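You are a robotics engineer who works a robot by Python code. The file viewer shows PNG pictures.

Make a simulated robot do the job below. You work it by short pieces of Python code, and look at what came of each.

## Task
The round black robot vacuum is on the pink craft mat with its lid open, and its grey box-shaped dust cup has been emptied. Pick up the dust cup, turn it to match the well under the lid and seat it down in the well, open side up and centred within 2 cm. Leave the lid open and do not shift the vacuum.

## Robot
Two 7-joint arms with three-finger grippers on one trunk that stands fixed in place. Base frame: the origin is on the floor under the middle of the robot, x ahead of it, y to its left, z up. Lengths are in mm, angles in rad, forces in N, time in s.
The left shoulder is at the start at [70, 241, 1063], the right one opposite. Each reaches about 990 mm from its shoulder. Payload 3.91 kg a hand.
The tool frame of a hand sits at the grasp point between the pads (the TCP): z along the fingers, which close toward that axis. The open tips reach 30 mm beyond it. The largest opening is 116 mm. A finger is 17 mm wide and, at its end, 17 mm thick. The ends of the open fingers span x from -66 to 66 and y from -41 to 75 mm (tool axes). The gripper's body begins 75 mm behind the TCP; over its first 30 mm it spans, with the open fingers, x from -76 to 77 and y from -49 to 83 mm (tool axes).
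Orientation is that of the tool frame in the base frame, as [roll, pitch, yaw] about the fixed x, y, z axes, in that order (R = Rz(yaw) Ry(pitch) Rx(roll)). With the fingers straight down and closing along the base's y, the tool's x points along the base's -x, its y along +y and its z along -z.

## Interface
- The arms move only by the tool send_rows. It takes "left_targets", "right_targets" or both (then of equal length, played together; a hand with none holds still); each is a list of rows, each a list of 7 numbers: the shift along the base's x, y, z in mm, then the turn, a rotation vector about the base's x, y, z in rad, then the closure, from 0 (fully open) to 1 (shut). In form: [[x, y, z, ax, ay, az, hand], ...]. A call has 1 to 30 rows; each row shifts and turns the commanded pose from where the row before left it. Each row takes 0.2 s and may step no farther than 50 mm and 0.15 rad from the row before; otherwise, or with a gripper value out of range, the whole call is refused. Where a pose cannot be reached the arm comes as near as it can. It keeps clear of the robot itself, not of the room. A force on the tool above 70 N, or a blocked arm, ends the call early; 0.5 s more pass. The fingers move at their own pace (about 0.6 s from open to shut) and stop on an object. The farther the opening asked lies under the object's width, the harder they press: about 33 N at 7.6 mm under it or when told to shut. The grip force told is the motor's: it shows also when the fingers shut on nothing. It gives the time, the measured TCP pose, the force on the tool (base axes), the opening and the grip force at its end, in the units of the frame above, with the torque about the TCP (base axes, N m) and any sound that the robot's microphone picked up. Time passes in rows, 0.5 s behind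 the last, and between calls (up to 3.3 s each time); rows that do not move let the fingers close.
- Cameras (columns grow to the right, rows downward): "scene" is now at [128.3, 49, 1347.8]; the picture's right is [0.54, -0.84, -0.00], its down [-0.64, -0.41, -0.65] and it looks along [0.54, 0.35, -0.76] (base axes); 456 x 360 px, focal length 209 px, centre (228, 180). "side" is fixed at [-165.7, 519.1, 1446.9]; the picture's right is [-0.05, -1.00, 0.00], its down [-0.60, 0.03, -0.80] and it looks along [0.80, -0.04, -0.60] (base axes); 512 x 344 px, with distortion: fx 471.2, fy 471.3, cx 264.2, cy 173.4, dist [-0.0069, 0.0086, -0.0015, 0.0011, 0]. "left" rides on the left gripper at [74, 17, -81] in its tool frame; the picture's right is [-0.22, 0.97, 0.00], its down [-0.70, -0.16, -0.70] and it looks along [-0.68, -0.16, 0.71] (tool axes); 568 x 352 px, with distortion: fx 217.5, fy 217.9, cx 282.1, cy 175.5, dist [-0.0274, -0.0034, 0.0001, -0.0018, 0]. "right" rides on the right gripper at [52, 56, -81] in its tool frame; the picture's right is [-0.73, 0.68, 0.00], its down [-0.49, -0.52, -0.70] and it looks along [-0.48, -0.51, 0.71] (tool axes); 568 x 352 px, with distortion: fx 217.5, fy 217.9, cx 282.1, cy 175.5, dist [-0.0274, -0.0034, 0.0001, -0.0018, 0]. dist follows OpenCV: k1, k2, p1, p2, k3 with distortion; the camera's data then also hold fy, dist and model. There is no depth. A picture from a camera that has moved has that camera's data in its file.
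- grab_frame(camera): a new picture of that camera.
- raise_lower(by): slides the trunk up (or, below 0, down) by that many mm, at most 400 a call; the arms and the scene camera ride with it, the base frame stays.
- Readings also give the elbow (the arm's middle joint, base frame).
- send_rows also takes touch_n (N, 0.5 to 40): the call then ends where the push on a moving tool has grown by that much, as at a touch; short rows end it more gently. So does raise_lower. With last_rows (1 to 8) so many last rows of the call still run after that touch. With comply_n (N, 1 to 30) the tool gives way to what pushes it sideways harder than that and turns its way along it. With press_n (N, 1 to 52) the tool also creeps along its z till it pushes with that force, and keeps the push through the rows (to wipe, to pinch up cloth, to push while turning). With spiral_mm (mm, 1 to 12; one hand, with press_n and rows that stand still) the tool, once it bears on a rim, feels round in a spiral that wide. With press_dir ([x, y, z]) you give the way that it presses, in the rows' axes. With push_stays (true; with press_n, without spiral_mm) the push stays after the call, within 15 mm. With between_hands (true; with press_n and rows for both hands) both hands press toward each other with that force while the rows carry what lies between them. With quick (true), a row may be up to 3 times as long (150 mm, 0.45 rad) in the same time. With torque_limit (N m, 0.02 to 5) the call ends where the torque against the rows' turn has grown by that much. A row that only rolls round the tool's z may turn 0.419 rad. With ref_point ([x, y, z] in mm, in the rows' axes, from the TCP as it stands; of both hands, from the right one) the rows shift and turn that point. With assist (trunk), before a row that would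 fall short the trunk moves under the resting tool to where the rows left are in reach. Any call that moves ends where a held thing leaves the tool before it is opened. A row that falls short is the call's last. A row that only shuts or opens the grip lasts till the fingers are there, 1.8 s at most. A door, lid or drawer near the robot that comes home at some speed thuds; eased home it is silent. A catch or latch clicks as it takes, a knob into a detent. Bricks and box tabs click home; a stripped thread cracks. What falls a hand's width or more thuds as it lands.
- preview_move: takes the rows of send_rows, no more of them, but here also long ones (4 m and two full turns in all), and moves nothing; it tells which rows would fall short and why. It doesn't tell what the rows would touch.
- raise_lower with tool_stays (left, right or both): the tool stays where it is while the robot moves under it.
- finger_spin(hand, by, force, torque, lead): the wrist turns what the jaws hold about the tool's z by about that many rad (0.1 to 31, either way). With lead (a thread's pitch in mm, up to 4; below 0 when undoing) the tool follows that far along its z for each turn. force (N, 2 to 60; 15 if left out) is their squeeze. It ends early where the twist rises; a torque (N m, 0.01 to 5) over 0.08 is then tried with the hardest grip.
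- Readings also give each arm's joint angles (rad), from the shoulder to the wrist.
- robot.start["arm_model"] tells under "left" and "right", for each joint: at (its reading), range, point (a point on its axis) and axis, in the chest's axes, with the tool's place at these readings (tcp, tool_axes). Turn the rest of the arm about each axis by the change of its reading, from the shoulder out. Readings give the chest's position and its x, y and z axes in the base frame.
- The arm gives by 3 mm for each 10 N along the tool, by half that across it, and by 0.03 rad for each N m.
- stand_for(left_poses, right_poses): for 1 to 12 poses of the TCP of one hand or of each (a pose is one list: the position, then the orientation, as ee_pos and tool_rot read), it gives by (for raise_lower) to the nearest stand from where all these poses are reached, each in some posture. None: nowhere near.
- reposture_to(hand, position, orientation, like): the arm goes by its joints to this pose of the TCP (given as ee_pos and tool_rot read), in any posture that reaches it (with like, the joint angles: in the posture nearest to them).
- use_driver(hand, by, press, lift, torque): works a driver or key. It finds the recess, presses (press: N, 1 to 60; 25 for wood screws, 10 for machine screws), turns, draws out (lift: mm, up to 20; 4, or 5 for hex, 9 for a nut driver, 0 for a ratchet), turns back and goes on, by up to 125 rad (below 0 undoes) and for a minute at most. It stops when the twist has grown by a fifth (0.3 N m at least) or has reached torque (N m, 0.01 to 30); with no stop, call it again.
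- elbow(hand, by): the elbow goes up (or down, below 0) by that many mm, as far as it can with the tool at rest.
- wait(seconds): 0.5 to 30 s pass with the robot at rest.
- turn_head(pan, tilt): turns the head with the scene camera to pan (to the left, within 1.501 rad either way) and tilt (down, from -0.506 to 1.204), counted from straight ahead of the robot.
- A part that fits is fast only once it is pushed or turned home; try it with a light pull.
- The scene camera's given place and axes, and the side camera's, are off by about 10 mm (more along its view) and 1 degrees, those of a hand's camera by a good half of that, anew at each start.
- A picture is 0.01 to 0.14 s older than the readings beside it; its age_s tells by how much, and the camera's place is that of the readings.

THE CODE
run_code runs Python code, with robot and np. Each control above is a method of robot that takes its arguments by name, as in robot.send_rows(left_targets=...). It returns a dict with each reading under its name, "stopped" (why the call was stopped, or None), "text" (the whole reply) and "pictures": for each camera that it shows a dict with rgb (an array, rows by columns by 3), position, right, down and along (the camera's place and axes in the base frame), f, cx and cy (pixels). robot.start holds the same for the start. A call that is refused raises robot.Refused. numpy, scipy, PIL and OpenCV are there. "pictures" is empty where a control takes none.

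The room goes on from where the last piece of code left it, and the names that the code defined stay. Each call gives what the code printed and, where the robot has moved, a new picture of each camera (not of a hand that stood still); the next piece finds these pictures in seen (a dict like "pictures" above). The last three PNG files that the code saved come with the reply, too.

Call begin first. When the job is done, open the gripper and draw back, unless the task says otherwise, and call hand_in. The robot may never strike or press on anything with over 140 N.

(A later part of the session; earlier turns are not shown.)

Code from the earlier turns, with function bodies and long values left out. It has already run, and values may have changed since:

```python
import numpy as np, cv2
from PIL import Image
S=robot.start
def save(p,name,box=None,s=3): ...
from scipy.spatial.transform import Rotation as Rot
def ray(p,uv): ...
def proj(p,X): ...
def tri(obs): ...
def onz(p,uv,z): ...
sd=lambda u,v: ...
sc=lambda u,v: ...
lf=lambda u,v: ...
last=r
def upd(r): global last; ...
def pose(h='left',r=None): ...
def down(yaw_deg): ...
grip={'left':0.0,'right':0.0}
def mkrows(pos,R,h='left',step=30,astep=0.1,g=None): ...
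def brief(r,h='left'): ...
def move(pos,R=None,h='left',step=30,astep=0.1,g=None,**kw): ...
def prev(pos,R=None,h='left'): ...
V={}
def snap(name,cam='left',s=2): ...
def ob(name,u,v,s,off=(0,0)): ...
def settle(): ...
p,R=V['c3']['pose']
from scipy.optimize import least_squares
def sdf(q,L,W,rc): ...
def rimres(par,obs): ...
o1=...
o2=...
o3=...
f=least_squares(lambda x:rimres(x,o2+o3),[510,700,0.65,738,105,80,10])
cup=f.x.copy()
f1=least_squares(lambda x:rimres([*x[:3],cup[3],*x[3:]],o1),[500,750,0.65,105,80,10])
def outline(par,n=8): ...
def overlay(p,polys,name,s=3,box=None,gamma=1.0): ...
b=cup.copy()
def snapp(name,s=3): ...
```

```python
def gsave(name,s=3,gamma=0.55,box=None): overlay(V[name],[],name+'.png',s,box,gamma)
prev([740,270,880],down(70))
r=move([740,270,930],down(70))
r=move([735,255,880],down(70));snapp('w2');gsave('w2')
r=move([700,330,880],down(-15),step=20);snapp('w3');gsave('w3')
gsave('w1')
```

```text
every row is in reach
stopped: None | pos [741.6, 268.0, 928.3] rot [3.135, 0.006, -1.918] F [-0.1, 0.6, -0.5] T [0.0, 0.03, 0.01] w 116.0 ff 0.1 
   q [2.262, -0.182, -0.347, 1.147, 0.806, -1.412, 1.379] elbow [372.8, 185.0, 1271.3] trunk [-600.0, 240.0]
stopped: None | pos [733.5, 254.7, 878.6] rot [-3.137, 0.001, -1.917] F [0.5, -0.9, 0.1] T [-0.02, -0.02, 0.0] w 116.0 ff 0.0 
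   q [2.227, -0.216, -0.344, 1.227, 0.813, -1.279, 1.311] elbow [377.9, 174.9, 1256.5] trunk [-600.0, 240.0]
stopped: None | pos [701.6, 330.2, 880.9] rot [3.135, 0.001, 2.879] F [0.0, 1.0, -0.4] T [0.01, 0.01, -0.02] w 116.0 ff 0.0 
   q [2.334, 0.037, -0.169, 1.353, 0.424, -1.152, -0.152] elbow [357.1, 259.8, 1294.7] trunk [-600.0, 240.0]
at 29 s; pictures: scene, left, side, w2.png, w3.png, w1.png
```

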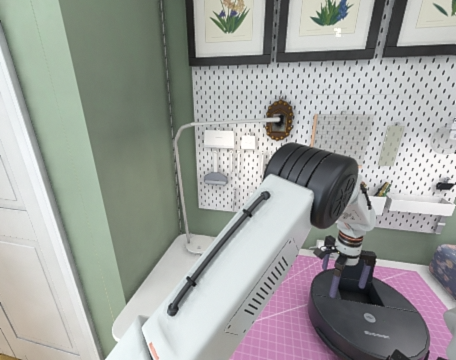

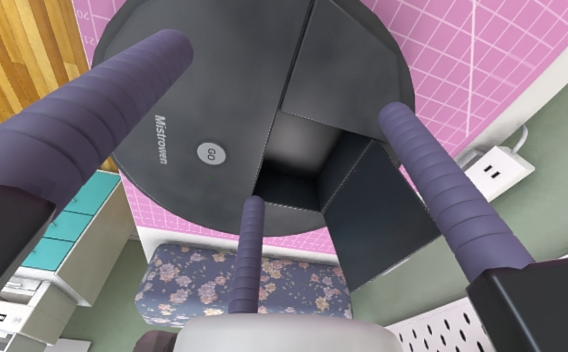

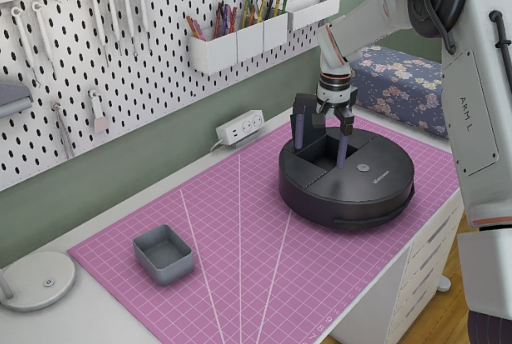

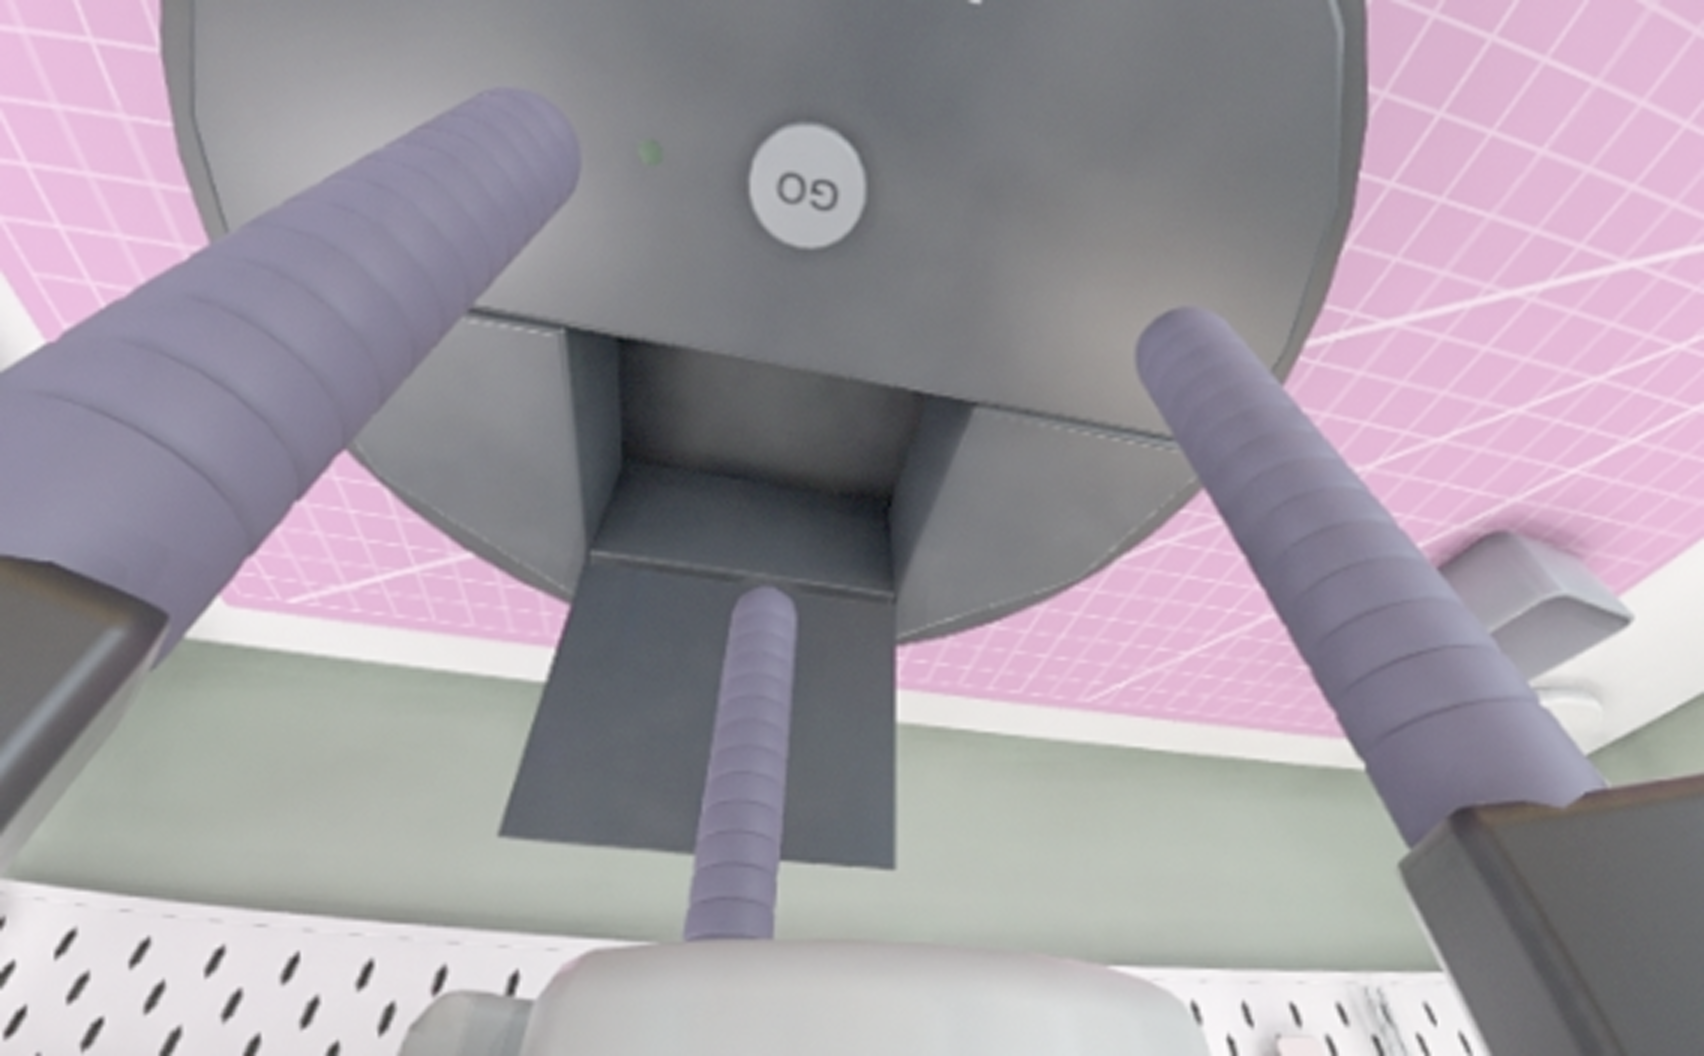

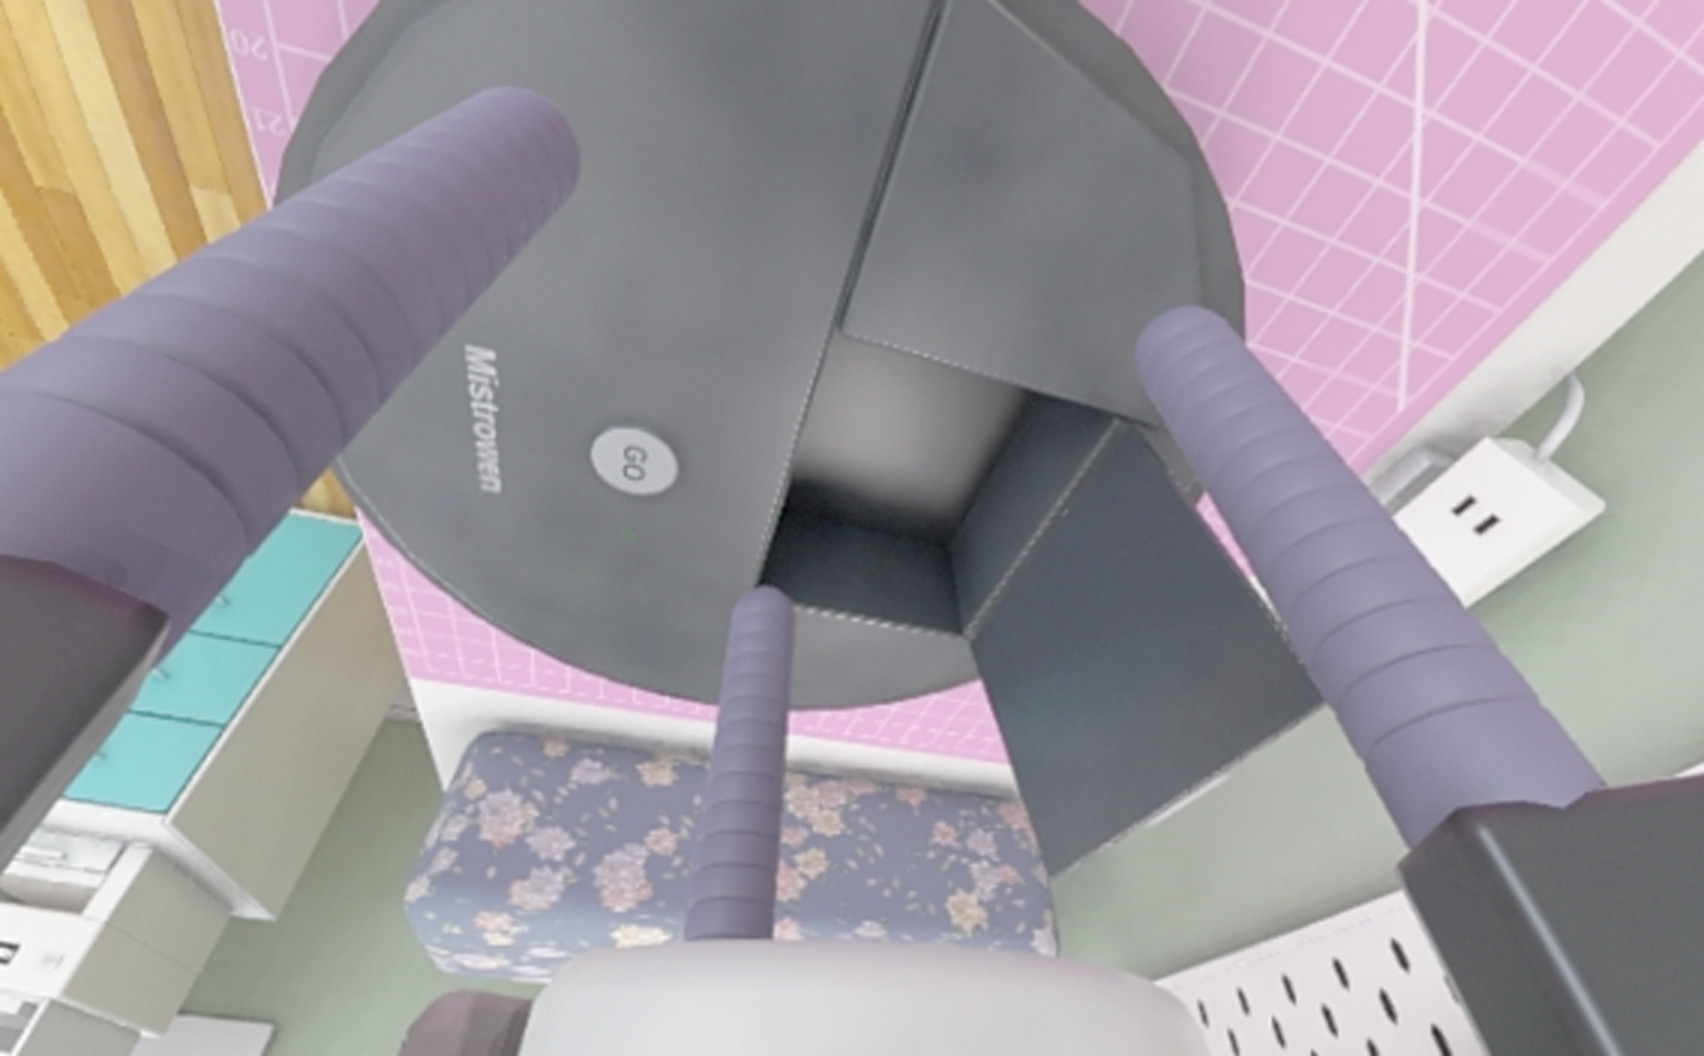

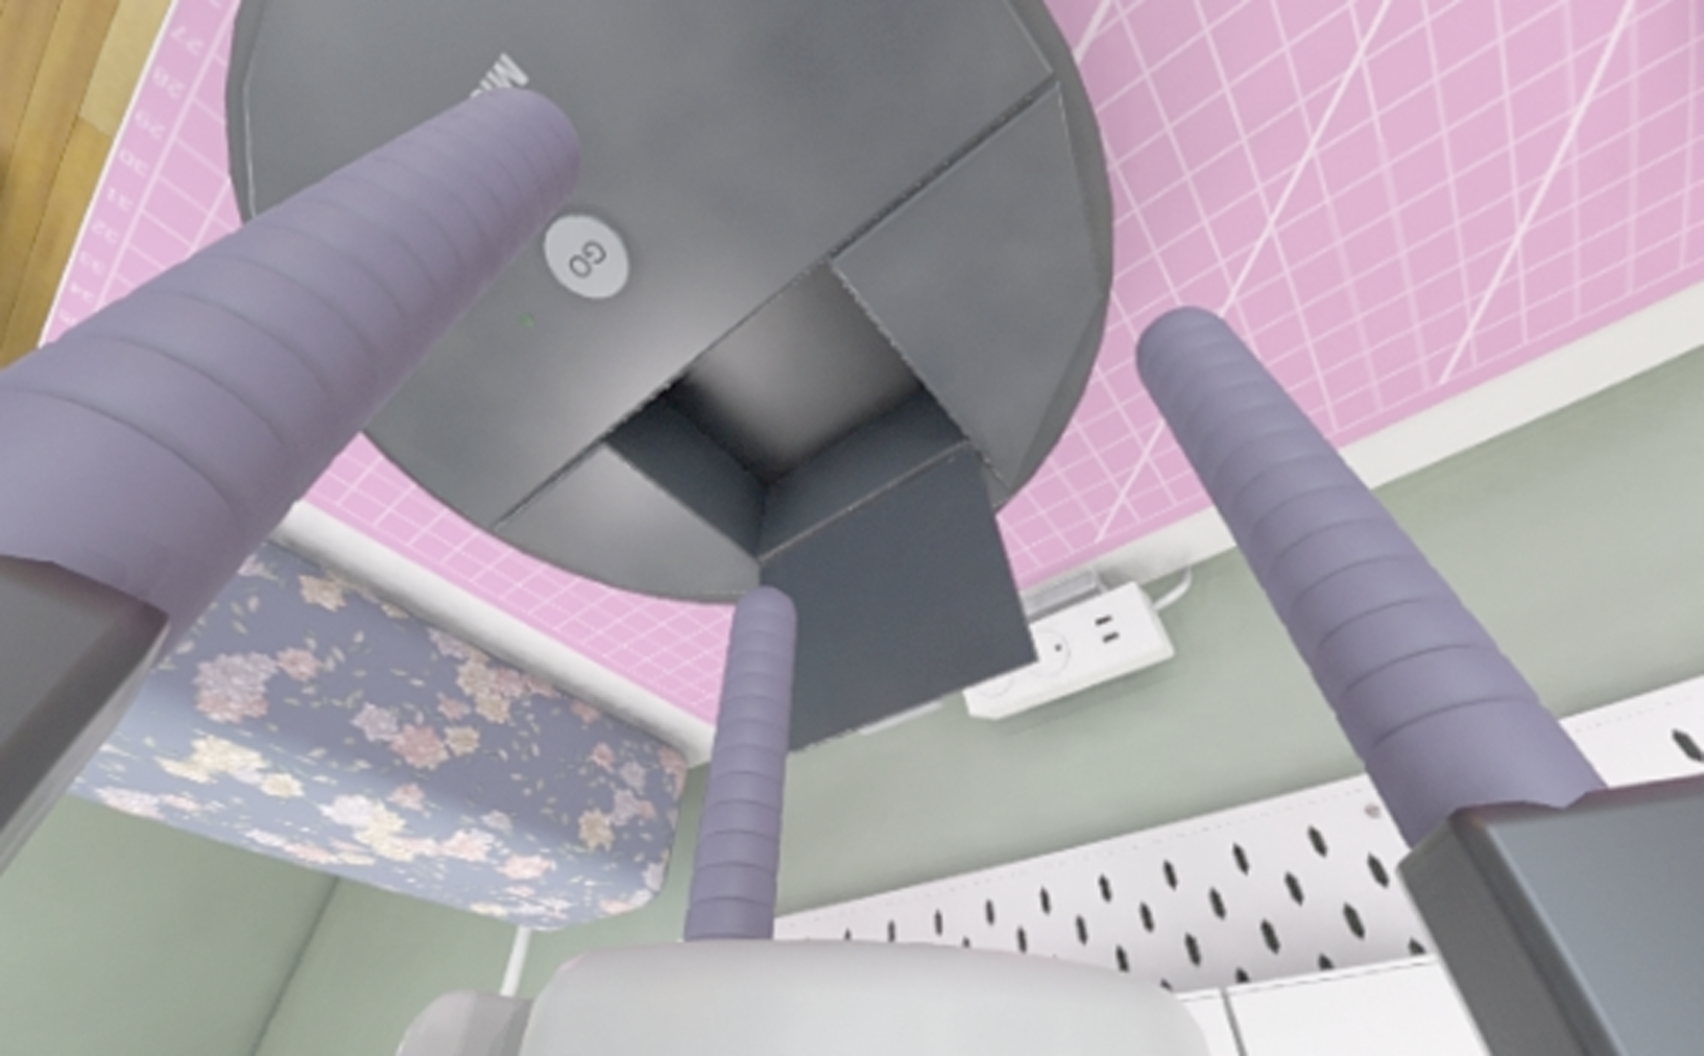

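```python
V['st']=S['pictures']['left'];V['st']['pose']=pose('left',S)
# tool pose for every view from the nominal camera mount
p,R=V['c3']['pose'];c=V['c3']
Rc=np.array([c['right'],c['down'],c['along']]).T
Mrot=R.inv().as_matrix()@Rc; Mpos=R.inv().apply(c['position']-p);print(Mpos,Mrot)
def corr(c,x):
    Rc=np.array([c['right'],c['down'],c['along']]).T
    Rn=Rc@Rot.from_rotvec(x[3:6]).as_matrix()
    d=dict(c);d['position']=np.array(c['position'])+Rc@x[:3];d['right'],d['down'],d['along']=Rn.T
    return d
pts={
'go':[('w1',587,256,3),('w2',807,186,3),('w3',634,461,3),('st',335,441,2)],
'led':[('w1',528,320,3),('w2',650,153,3),('w3',628,535,3)],
'wfl':[('w1',832,260,3),('w2',975,404,3),('w3',839,331,3),('st',407,427,2)],
'wfr':[('w1',606,440,3),('w2',566,327,3),('st',376,480,2)],
'wbl':[('w1',968,441,3),('w2',893,594,3),('w3',1118,420,3)],
'wbr':[('w1',759,557,3),('w2',592,552,3),('w3',965,634,3)],
'fbr':[('w1',766,484,3),('w2',625,461,3),('w3',950,545,3)],
'ltl':[('w1',1038,660,3),('w2',895,869,3)],
'ltr':[('w2',499,834,3),('w3',1052,879,3)],
'l1':[('w1',1441,384,3),('c3',685,700,3),('st',756,345,2),('a1',10,152,2)],
'l2':[('w1',1098,541,3),('c3',492,787,3),('st',635,438,2),('w3',1402,410,3),('w2',1088,699,3)],
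'lampbtn':[('c1',966,616,3),('c2',976,657,3),('c3',1396,266,3),('a1',671,237,2)],
'matc':[('c1',795,584,3),('c3',1165,476,3),('st',1059,98,2)],
'usb':[('w1',1104,622,3),('w3',1464,506,3),('c3',499,864,3),('st',649,479,2)],
}
names=list(pts)
X0=np.array([tri([ob(*o) for o in pts[n]])[0] for n in names])
tips={90:(1189,357),210:(765,617),330:(512,157)}
def res(x):
    out=[]
    for i,n in enumerate(names):
        for o in pts[n]:
            c,uv=ob(*o);out+=list(proj(corr(c,x),x[6+3*i:9+3*i])[0]-uv)
    p,R=V['c3']['pose']
    for a,uv in tips.items():
        X=p+R.apply([66.5*np.cos(np.radians(a)),66.5*np.sin(np.radians(a)),21.5])
        out+=list(0.4*(proj(corr(V['c3'],x),X)[0]-((np.array(uv)+.5)/3-.5)))
    out+=list(x[:3]/5*0.5)+list(x[3:6]/0.01*0.5)
    return np.array(out)
f=least_squares(res,np.r_[np.zeros(6),X0.ravel()],loss='soft_l1',f_scale=0.7,x_scale=np.r_[1,1,1,.005,.005,.005,np.ones(X0.size)])
CX=f.x[:6];print(CX[:3],np.degrees(CX[3:]));print(f.fun.round(1))
W3=dict(zip(names,f.x[6:].reshape(-1,3)))
for n,x0 in zip(names,X0):print(n,W3[n],x0)
for a,b in [('wfl','wfr'),('wbl','wbr'),('wfl','wbl'),('wfr','wbr')]:
    d=W3[b]-W3[a];print(a,b,np.linalg.norm(d[:2]),np.degrees(np.arctan2(d[1],d[0])))
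```

```text
[ 73.514  17.252 -79.154] [[-0.223 -0.696 -0.682]
 [ 0.975 -0.159 -0.156]
 [ 0.    -0.7    0.714]]
[ 3.383  2.34  -2.348] [-0.281 -0.24   0.043]
[ -0.2   0.1   0.   -0.    0.3  -0.5  -0.2   0.6  -0.8   0.2   0.2  -0.
   0.5  -0.2  -1.1   0.3   0.6   0.1   0.2   0.1   0.3  -1.1   0.1  -0.1
  -0.1   0.2  -0.4  -0.3  -0.7   0.1   0.1   0.1   0.2  -0.2  -0.1   0.6
   0.2  -0.2  -0.   -0.1   0.4   0.8   0.1  -0.4  -0.3   0.   -0.    0.3
   0.2  -0.3  -0.    0.   -0.   -0.   -1.3  -0.2  -0.5   0.   -0.   -0.
 146.5  21.1  -0.   -0.3  -0.1   1.    0.1   0.8   0.4  -0.9 -88.5 -10.7
   0.5  -0.8   0.1  -0.3   0.2   0.2  -0.6   0.6   0.2  -0.7  -0.2  -0.3
   0.9   0.9  -0.5  -0.4   0.4   0.1   0.1  -0.   -0.2   0.1  -0.2   0.5
  -0.5   1.1  -0.2  -0.5   0.3   0.2  -0.2  -0.2  -0.2   0. ]
go [727.932 232.403 784.453] [728.722 229.499 777.51 ]
led [756.371 204.755 784.048] [756.789 202.256 778.969]
wfl [720.456 319.138 781.451] [720.528 317.083 776.649]
wfr [815.71  226.242 778.668] [817.937 223.926 772.042]
wbl [792.692 388.024 783.306] [793.773 387.065 776.875]
wbr [882.154 297.992 783.427] [882.758 296.082 777.922]
fbr [882.214 296.994 725.375] [882.989 295.145 718.98 ]
ltl [806.645 404.461 888.264] [808.053 402.758 883.377]
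ltr [899.357 311.634 887.789] [900.023 309.53  883.199]
l1 [781.741 683.69  690.207] [764.23  624.994 731.993]
l2 [932.066 531.316 692.625] [826.195 523.183 752.636]
lampbtn [470.907 917.534 705.225] [471.614 921.177 696.695]
matc [570.472 893.56  691.528] [570.43  893.789 685.536]
usb [973.707 540.947 732.103] [972.701 540.866 726.376]
wfl wfr 133.0526905149062 -44.282126422009895
wbl wbr 126.921570091617 -45.18213460315438
wfl wbl 99.8169465430407 43.64004382078983
wfr wbr 97.79037519458889 47.19903617183344
at 29 s; pictures: none, as the robot has not moved
```

```python
pts['l1']=pts['l1'][:3];pts['l2']=pts['l2'][:4]
X0=np.array([tri([ob(*o) for o in pts[n]])[0] for n in names])
f=least_squares(res,np.r_[np.zeros(6),X0.ravel()],loss='soft_l1',f_scale=0.7,x_scale=np.r_[1,1,1,.005,.005,.005,np.ones(X0.size)])
CX=f.x[:6];print(CX[:3],np.degrees(CX[3:]),np.abs(f.fun).max())
W3=dict(zip(names,f.x[6:].reshape(-1,3)))
for n in names:print(n,W3[n])
def oc(name,u,v,s=3,off=(0,0)):
    c,uv=ob(name,u,v,s,off);return corr(c,CX),uv
cc=lambda L:[(corr(c,CX),uv) for c,uv in L]
f=least_squares(lambda x:rimres(x,cc(o2+o3)),[510,700,0.65,738,105,80,10]);print('cup',f.x,np.degrees(f.x[2]),f.fun.round(1));cup=f.x.copy()
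ow=[oc('w1',*a) for a in [(760,314),(700,362),(650,402),(870,312),(920,378),(900,479),(820,523),(650,476),(720,528)]]+\
   [oc('w2',*a) for a in [(620,338),(760,363),(920,393),(572,400),(582,500),(650,560),(850,588),(945,470),(915,540)]]+\
   [oc('w3',*a) for a in [(900,351),(1030,391),(1080,472),(1000,584),(900,624),(820,611),(810,410),(775,530)]]
def wres(x): return rimres([*x,0.01],ow)
f=least_squares(wres,[803,308,-0.785,783,128,99]);print('well',f.x,np.degrees(f.x[2]),f.fun.round(1));well=np.r_[f.x,0.01]
wb=well.copy();wb[3]=725
for n in ('w1','w2','w3'):overlay(corr(V[n],CX),[outline(well,2),outline(wb,2)],n+'.png',6,(170,70,400,240),0.5)
```

```text
[ 3.409  2.803 -3.028] [-0.257 -0.218  0.007] 1.165592300864006
go [727.909 232.333 784.88 ]
led [756.409 204.643 784.483]
wfl [720.39  319.204 781.876]
wfr [815.851 226.216 779.055]
wbl [792.648 388.243 783.756]
wbr [882.338 298.142 783.838]
fbr [882.418 297.129 725.659]
ltl [806.519 404.639 888.884]
ltr [899.535 311.851 888.393]
l1 [780.494 684.72  691.768]
l2 [933.279 531.694 692.003]
lampbtn [470.658 917.909 705.511]
matc [570.266 893.802 692.029]
usb [973.462 541.328 732.697]
cup [527.257 692.69    0.644 742.844 116.401  85.523  14.046] 36.87276722803705 [-0.1 -0.2 -0.4  0.5  0.7  0.7  0.1 -0.4  0.2  0.4  0.5  1.1  0.9 -1.8
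 -0.5  0.2  0.3 -0.3  0.   0.7 -0.4 -0.5 -0.3 -1.3]
well [802.602 307.464  -0.783 782.908 130.723 101.085] -44.8806144950422 [-0.1 -0.2 -0.2  1.4  0.3  0.3 -0.6 -0.7 -1.9 -0.1  0.1  0.1  0.2  0.2
  0.5  0.5 -0.7 -1.2  0.7 -0.5 -0.2 -0.4  0.5  1.8  0.7 -0.2]
at 29 s; pictures: w1.png, w2.png, w3.png
```

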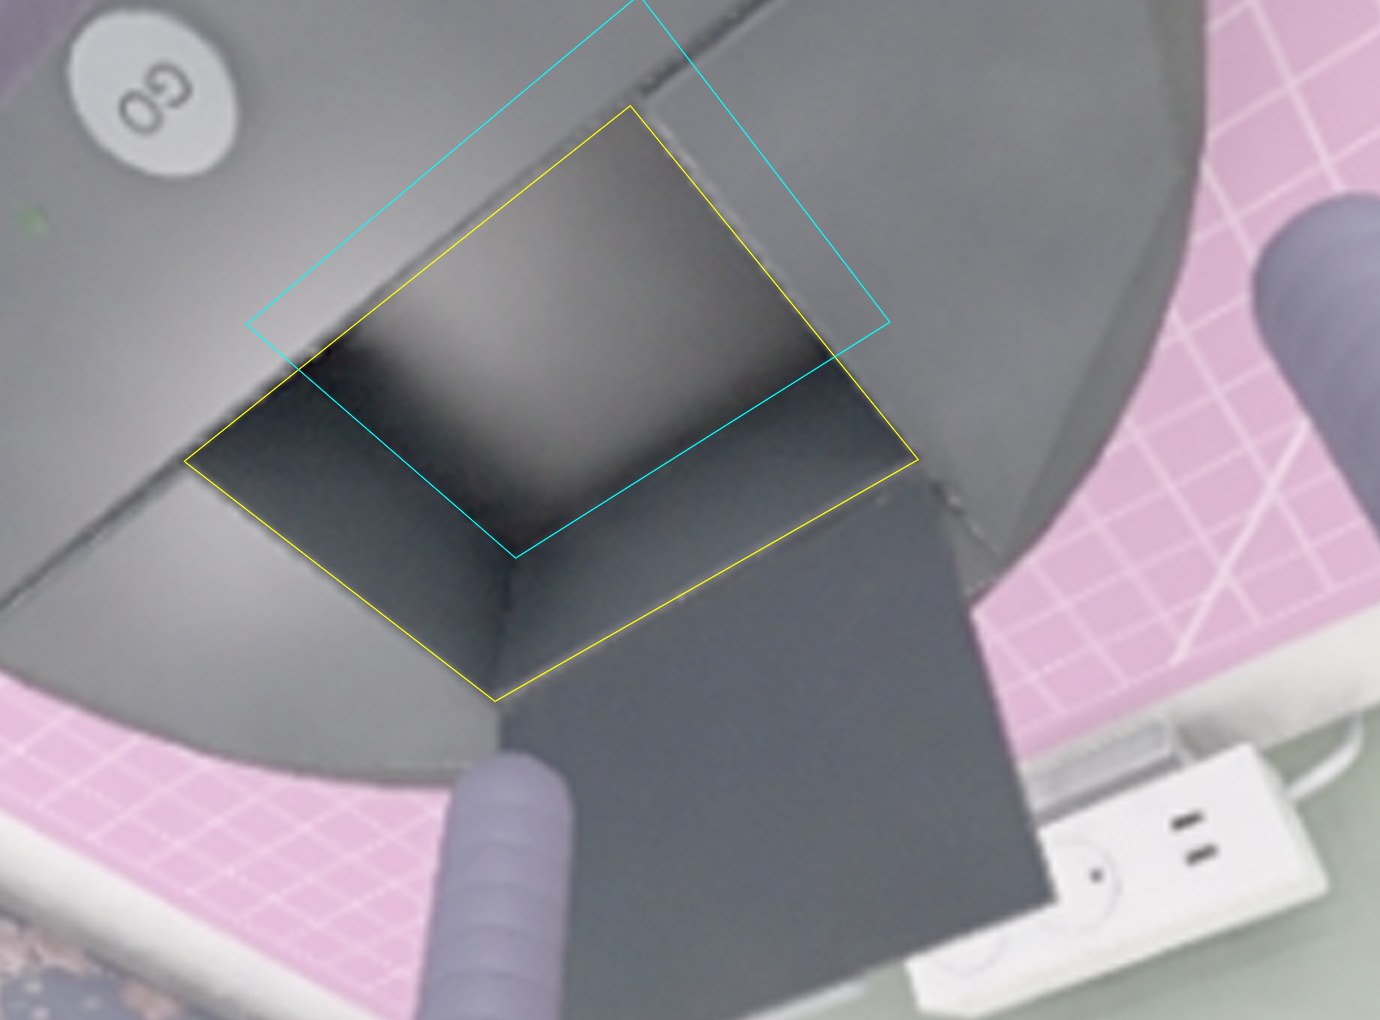

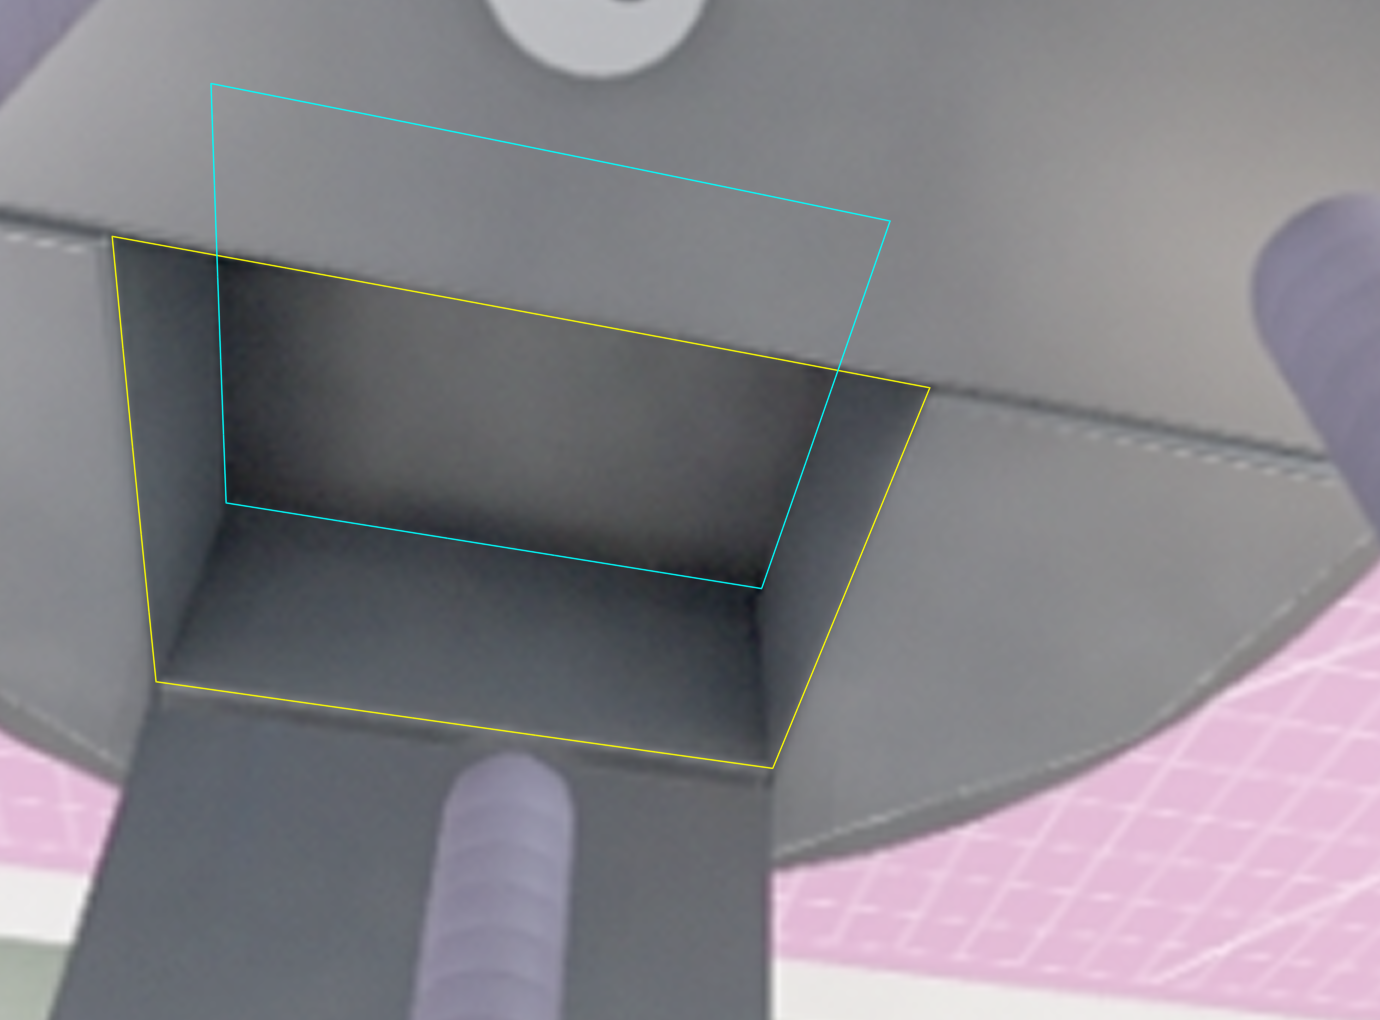

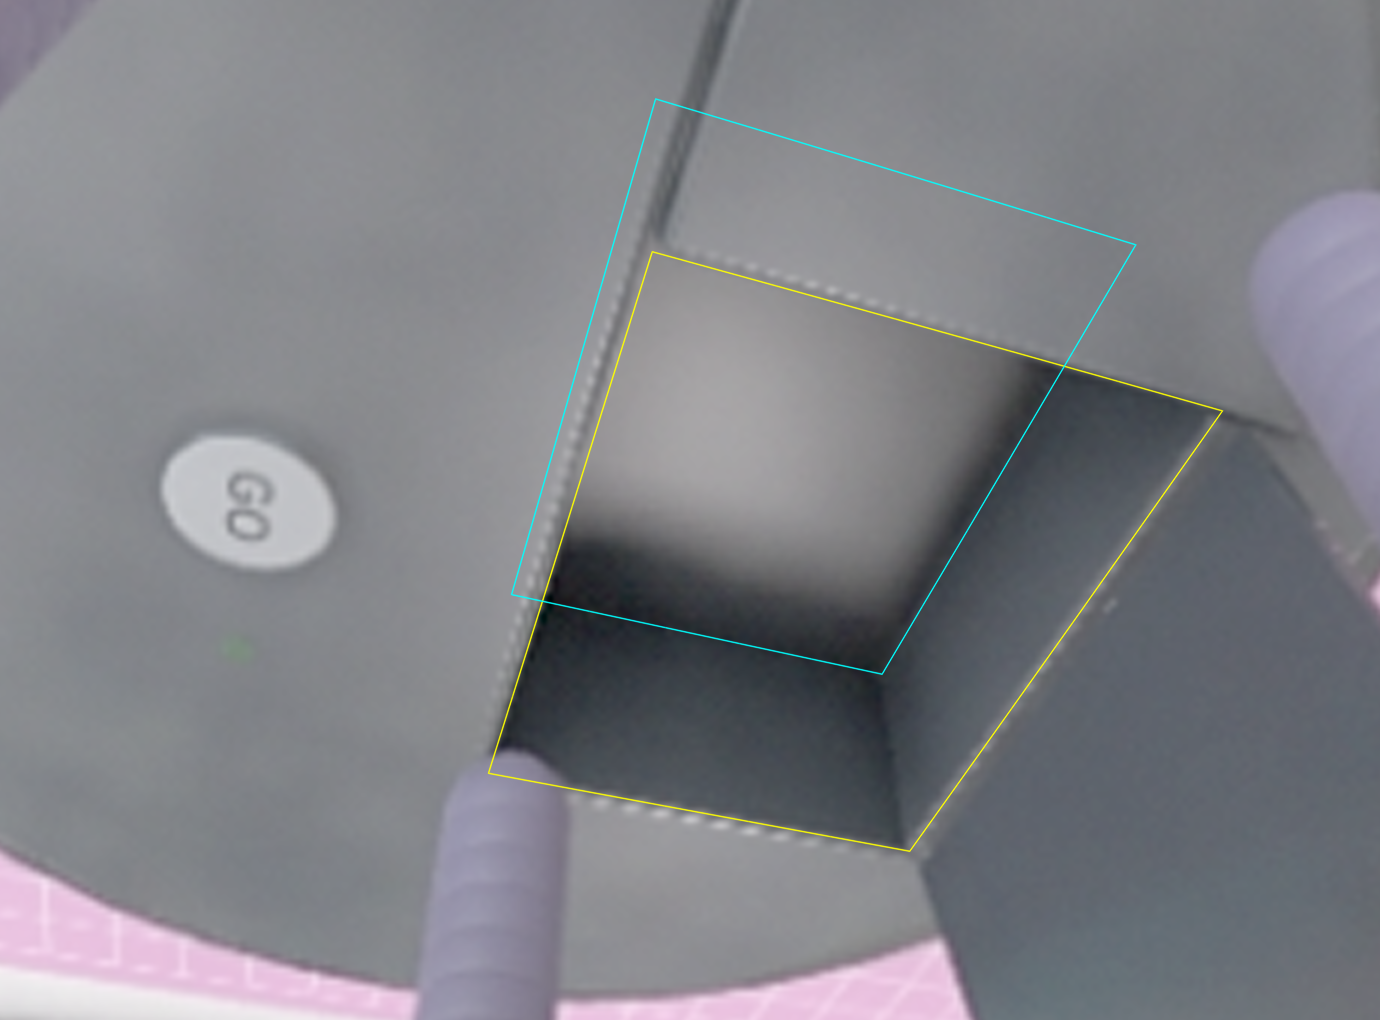

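```python
print(robot.stand_for(left_poses=[[810,315,780,*down(15).as_euler('xyz')],[810,315,880,*down(15).as_euler('xyz')],[521,701,745,*down(97).as_euler('xyz')]])['text'])
r=move([640,420,910],down(10),g=0.6)
r=move([530,660,850],down(97))
r=move([521,701,820],down(97),step=15);snapp('c4')
b=cup.copy();b[3]=692
overlay(corr(V['c4'],CX),[outline(cup),outline(b)],'c4.png',3)
```

```text
by: None
stopped: None | pos [640.2, 420.1, 910.8] rot [3.14, -0.002, -2.967] F [0.4, 0.5, 0.1] T [0.03, 0.04, 0.01] w 46.8 ff 0.0 
   q [2.47, 0.091, -0.339, 1.511, 0.478, -1.134, 0.065] elbow [321.7, 286.7, 1335.1] trunk [-600.0, 240.0]
stopped: None | pos [527.6, 658.2, 849.6] rot [-3.136, -0.003, -1.45] F [0.5, 0.8, 1.1] T [-0.01, -0.03, 0.04] w 46.8 ff 0.1 
   q [2.306, 0.302, -0.787, 1.436, 0.803, -1.119, 0.939] elbow [339.6, 374.2, 1281.1] trunk [-600.0, 240.0]
stopped: None | pos [520.7, 701.0, 819.7] rot [3.136, 0.0, -1.451] F [-0.7, -0.1, 0.6] T [-0.03, 0.0, -0.02] w 46.8 ff 0.1 
   q [2.227, 0.412, -0.78, 1.312, 0.789, -1.131, 0.922] elbow [345.2, 411.6, 1245.4] trunk [-600.0, 240.0]
at 37 s; pictures: scene, left, side, c4.png
```

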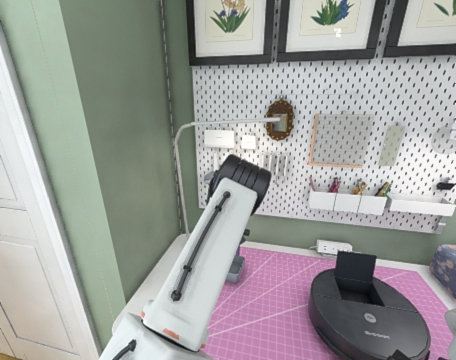

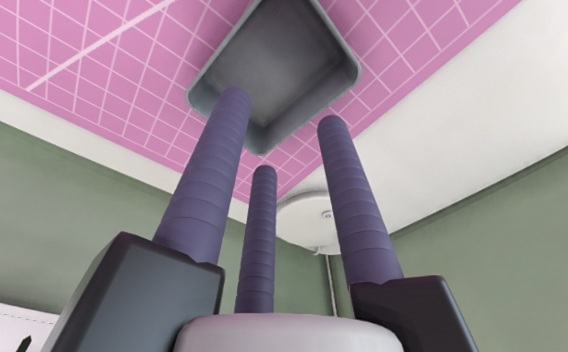

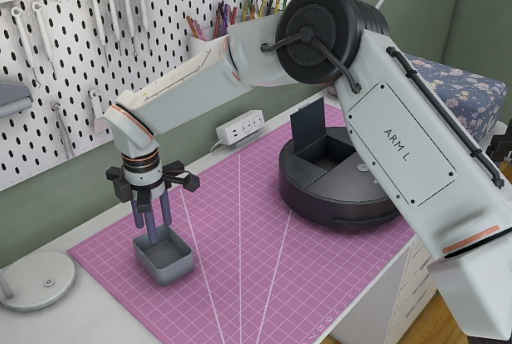

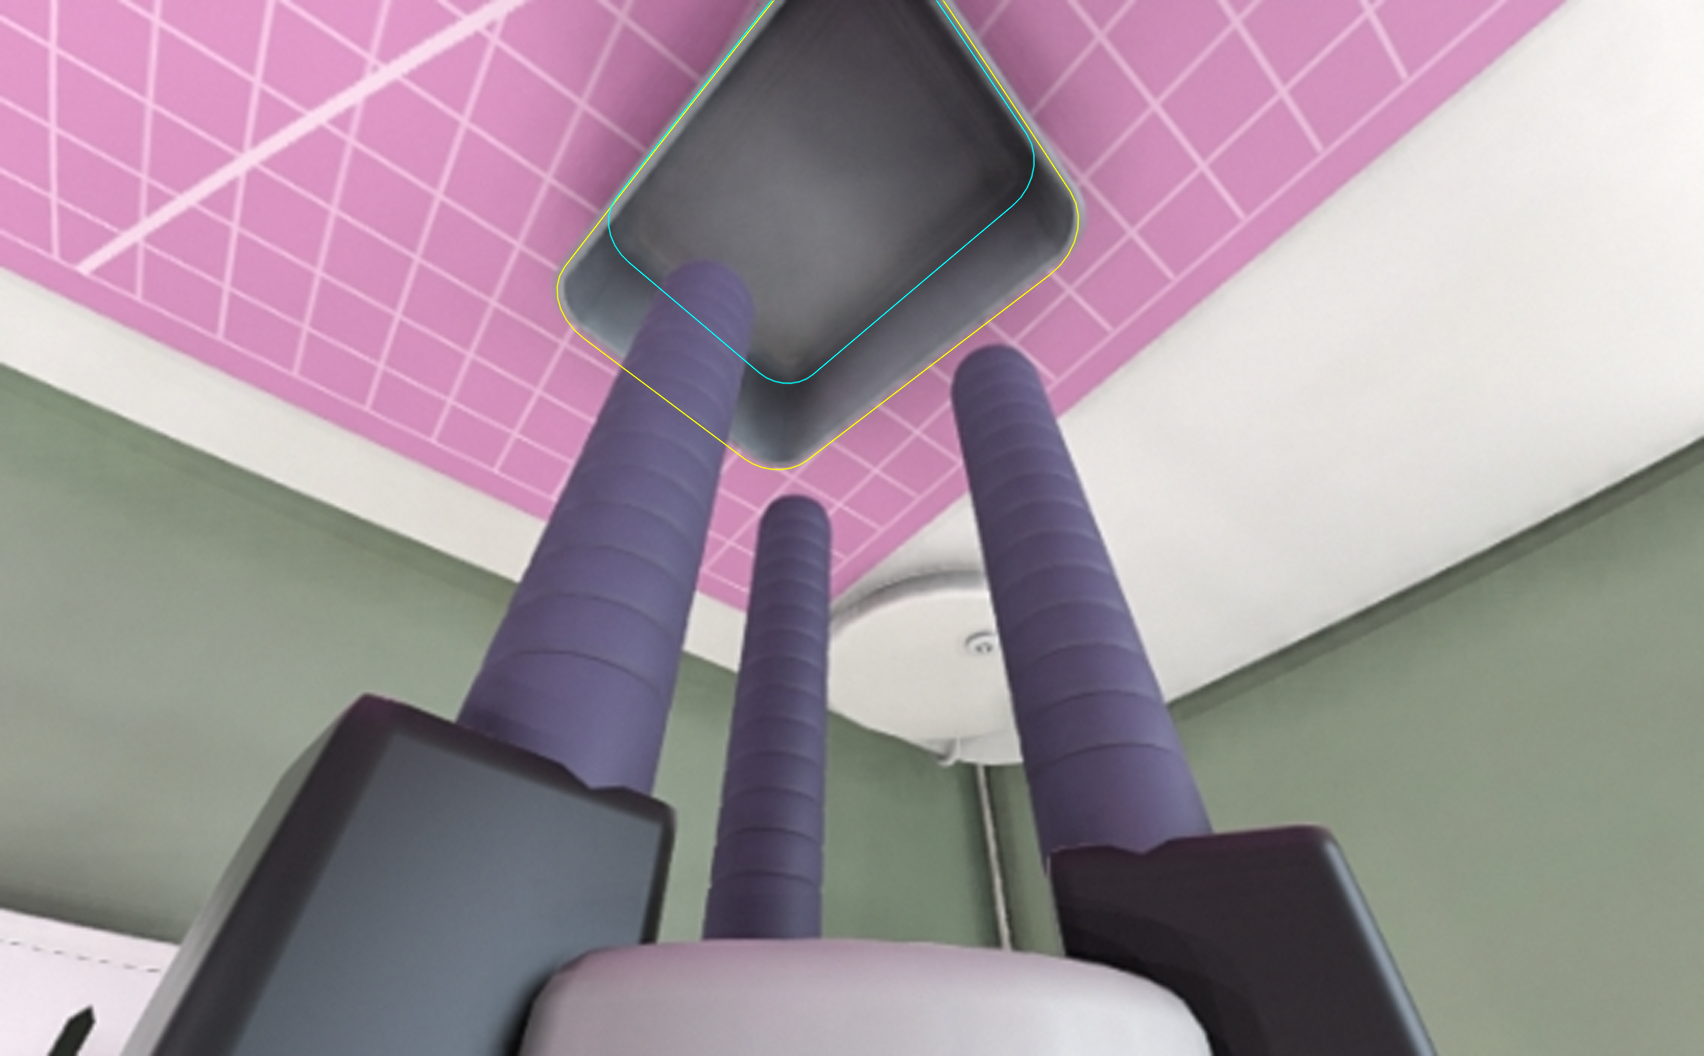

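```python
def sf(*poses):
    return robot.stand_for(left_poses=[[*map(float,p),*map(float,R.as_euler('xyz'))] for p,R in poses])['text']
print('pick',sf(([521,701,745],down(97))))
for xy in [(810,315),(802.6,307.5),(795,300),(780,300),(767,272)]:
    print(xy,[sf(([*xy,z],down(15))) for z in (780,860,880)])
def pv(wps):
    p0,R0=pose();rows=[]
    for p,R in wps:
        rows.append([*map(float,np.array(p)-p0),*map(float,(R*R0.inv()).as_rotvec()),grip['left']]);p0,R0=np.array(p,float),R
    return robot.preview_move(left_targets=rows)['text']
for xy in [(810,315),(795,300)]:
    print(xy,pv([([600,500,880],down(50)),([720,330,870],down(15)),([*xy,870],down(15)),([*xy,820],down(15)),([*xy,780],down(15))]))
```

```text
pick by: -100.0
(810, 315) ['by: None', 'by: None', 'by: None']
(802.6, 307.5) ['by: None', 'by: None', 'by: None']
(795, 300) ['by: None', 'by: None', 'by: None']
(780, 300) ['by: 0.0', 'by: 0.0', 'by: 0.0']
(767, 272) ['by: 0.0', 'by: 0.0', 'by: 0.0']
(810, 315) every row is in reach
(795, 300) every row is in reach
at 37 s; pictures: scene, side
```

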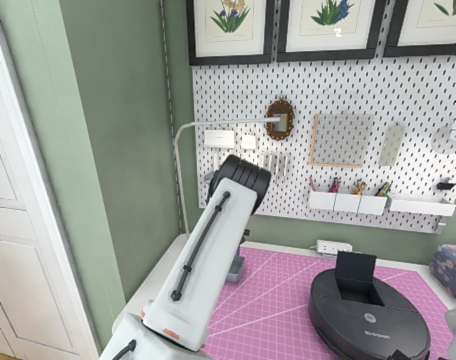

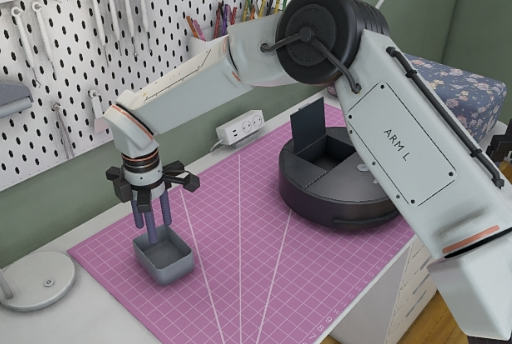

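```python
for xy in [(818,320),(826,325),(835,330)]:
    print(xy,pv([([600,500,880],down(50)),([720,330,870],down(15)),([*xy,870],down(15)),([*xy,820],down(15)),([*xy,780],down(15))]))
print(pv([([521,701,740],down(97))]))
p,R=pose()
def ring(rad,zt): return np.array([p+R.apply([rad*np.cos(a),rad*np.sin(a),zt]) for a in np.linspace(0,2*np.pi,24,endpoint=False)])
overlay(seen['side'],[ring(83,-100),ring(40,-100)],'os.png',7,(80,110,230,290),0.7)
```

```text
(818, 320) every row is in reach
(826, 325) every row is in reach
(835, 330) left hand would fall short: row 3, 4, 5 (row 3: the arm is stretched; short by 7.0 mm and 0.0 rad; no clear posture reaches the last pose from here; it does with the tool turned by [0.14, -0.506, 0.0] rad about the base axes; with assist the robot looks for a place from which the rows are in reach)
every row is in reach
at 37 s; pictures: scene, side, os.png
```

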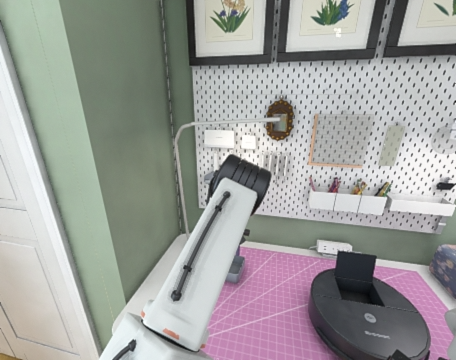

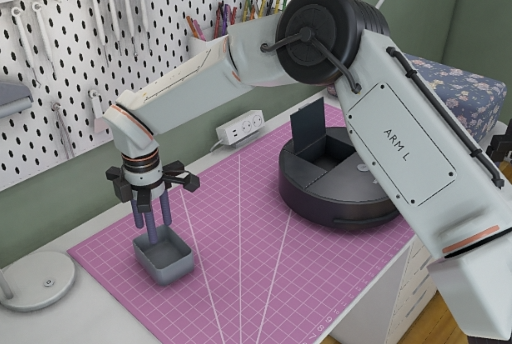

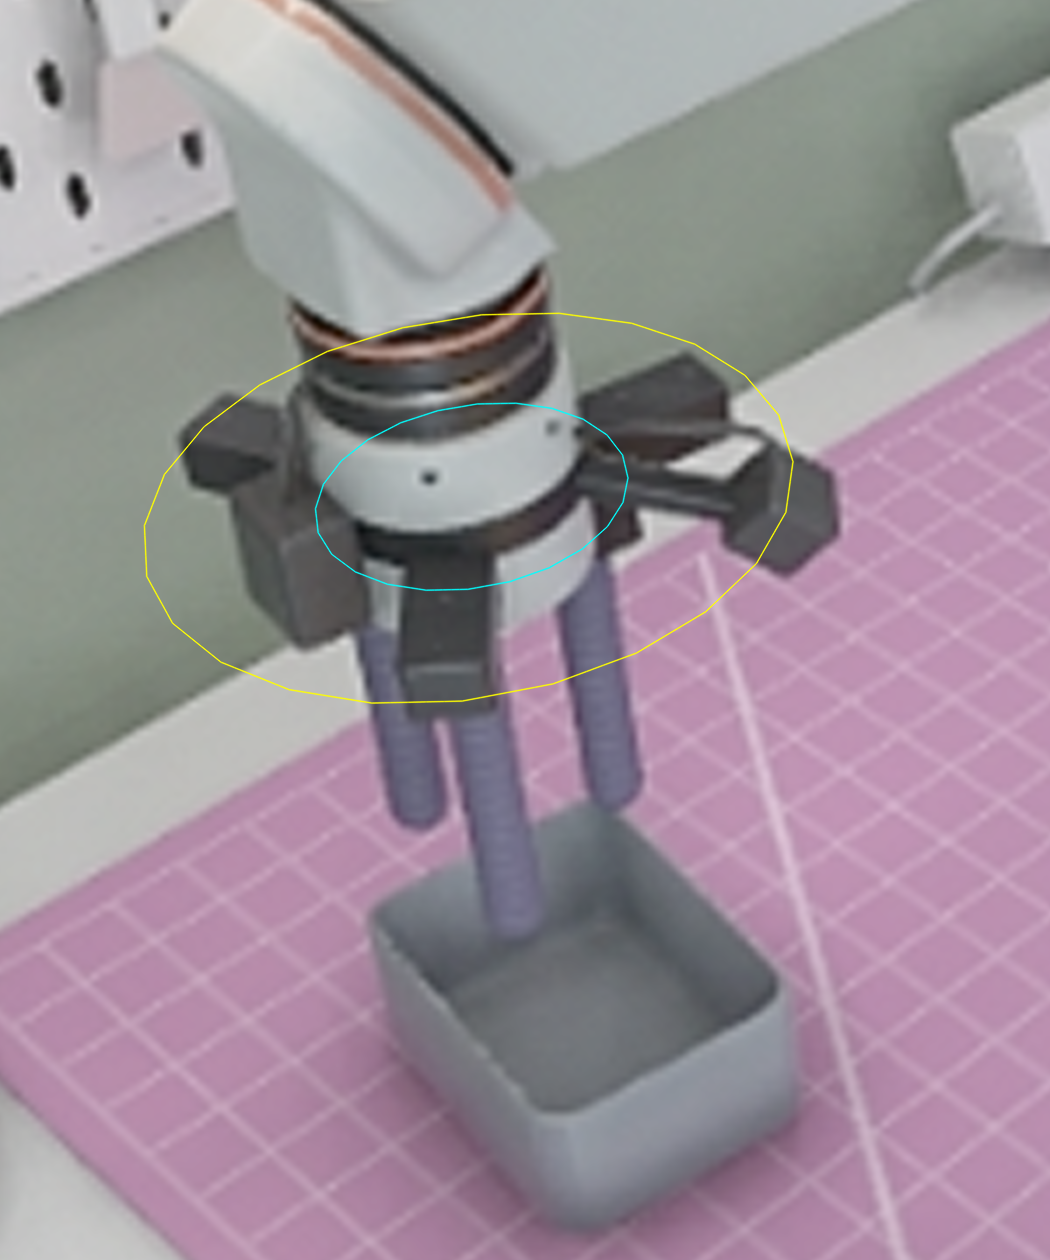

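```python
u=np.array([np.cos(cup[2]+np.pi/2),np.sin(cup[2]+np.pi/2)])
pk=cup[:2]-10.5*u;print(pk)
print(pv([([*pk,820],down(37)),([*pk,750],down(37)),([*pk,860],down(37)),([620,500,870],down(90)),([720,340,870],down(135)),([810,315,870],down(135)),([810,315,820],down(135)),([810,315,780],down(135))]))
r=move([*pk,810],down(36.9),g=0.66,step=15);snapp('c5')
overlay(corr(V['c5'],CX),[outline(cup),outline(b)],'c5.png',3)
```

```text
[533.558 684.29 ]
every row is in reach
stopped: None | pos [535.7, 686.4, 810.3] rot [3.14, 0.001, -2.497] F [-0.7, -0.2, 0.2] T [-0.02, -0.01, -0.01] w 39.5 ff 0.1 
   q [2.304, 0.494, -0.621, 1.323, 0.508, -1.049, 0.026] elbow [323.3, 433.2, 1258.1] trunk [-600.0, 240.0]
at 40 s; pictures: scene, left, side, c5.png
```

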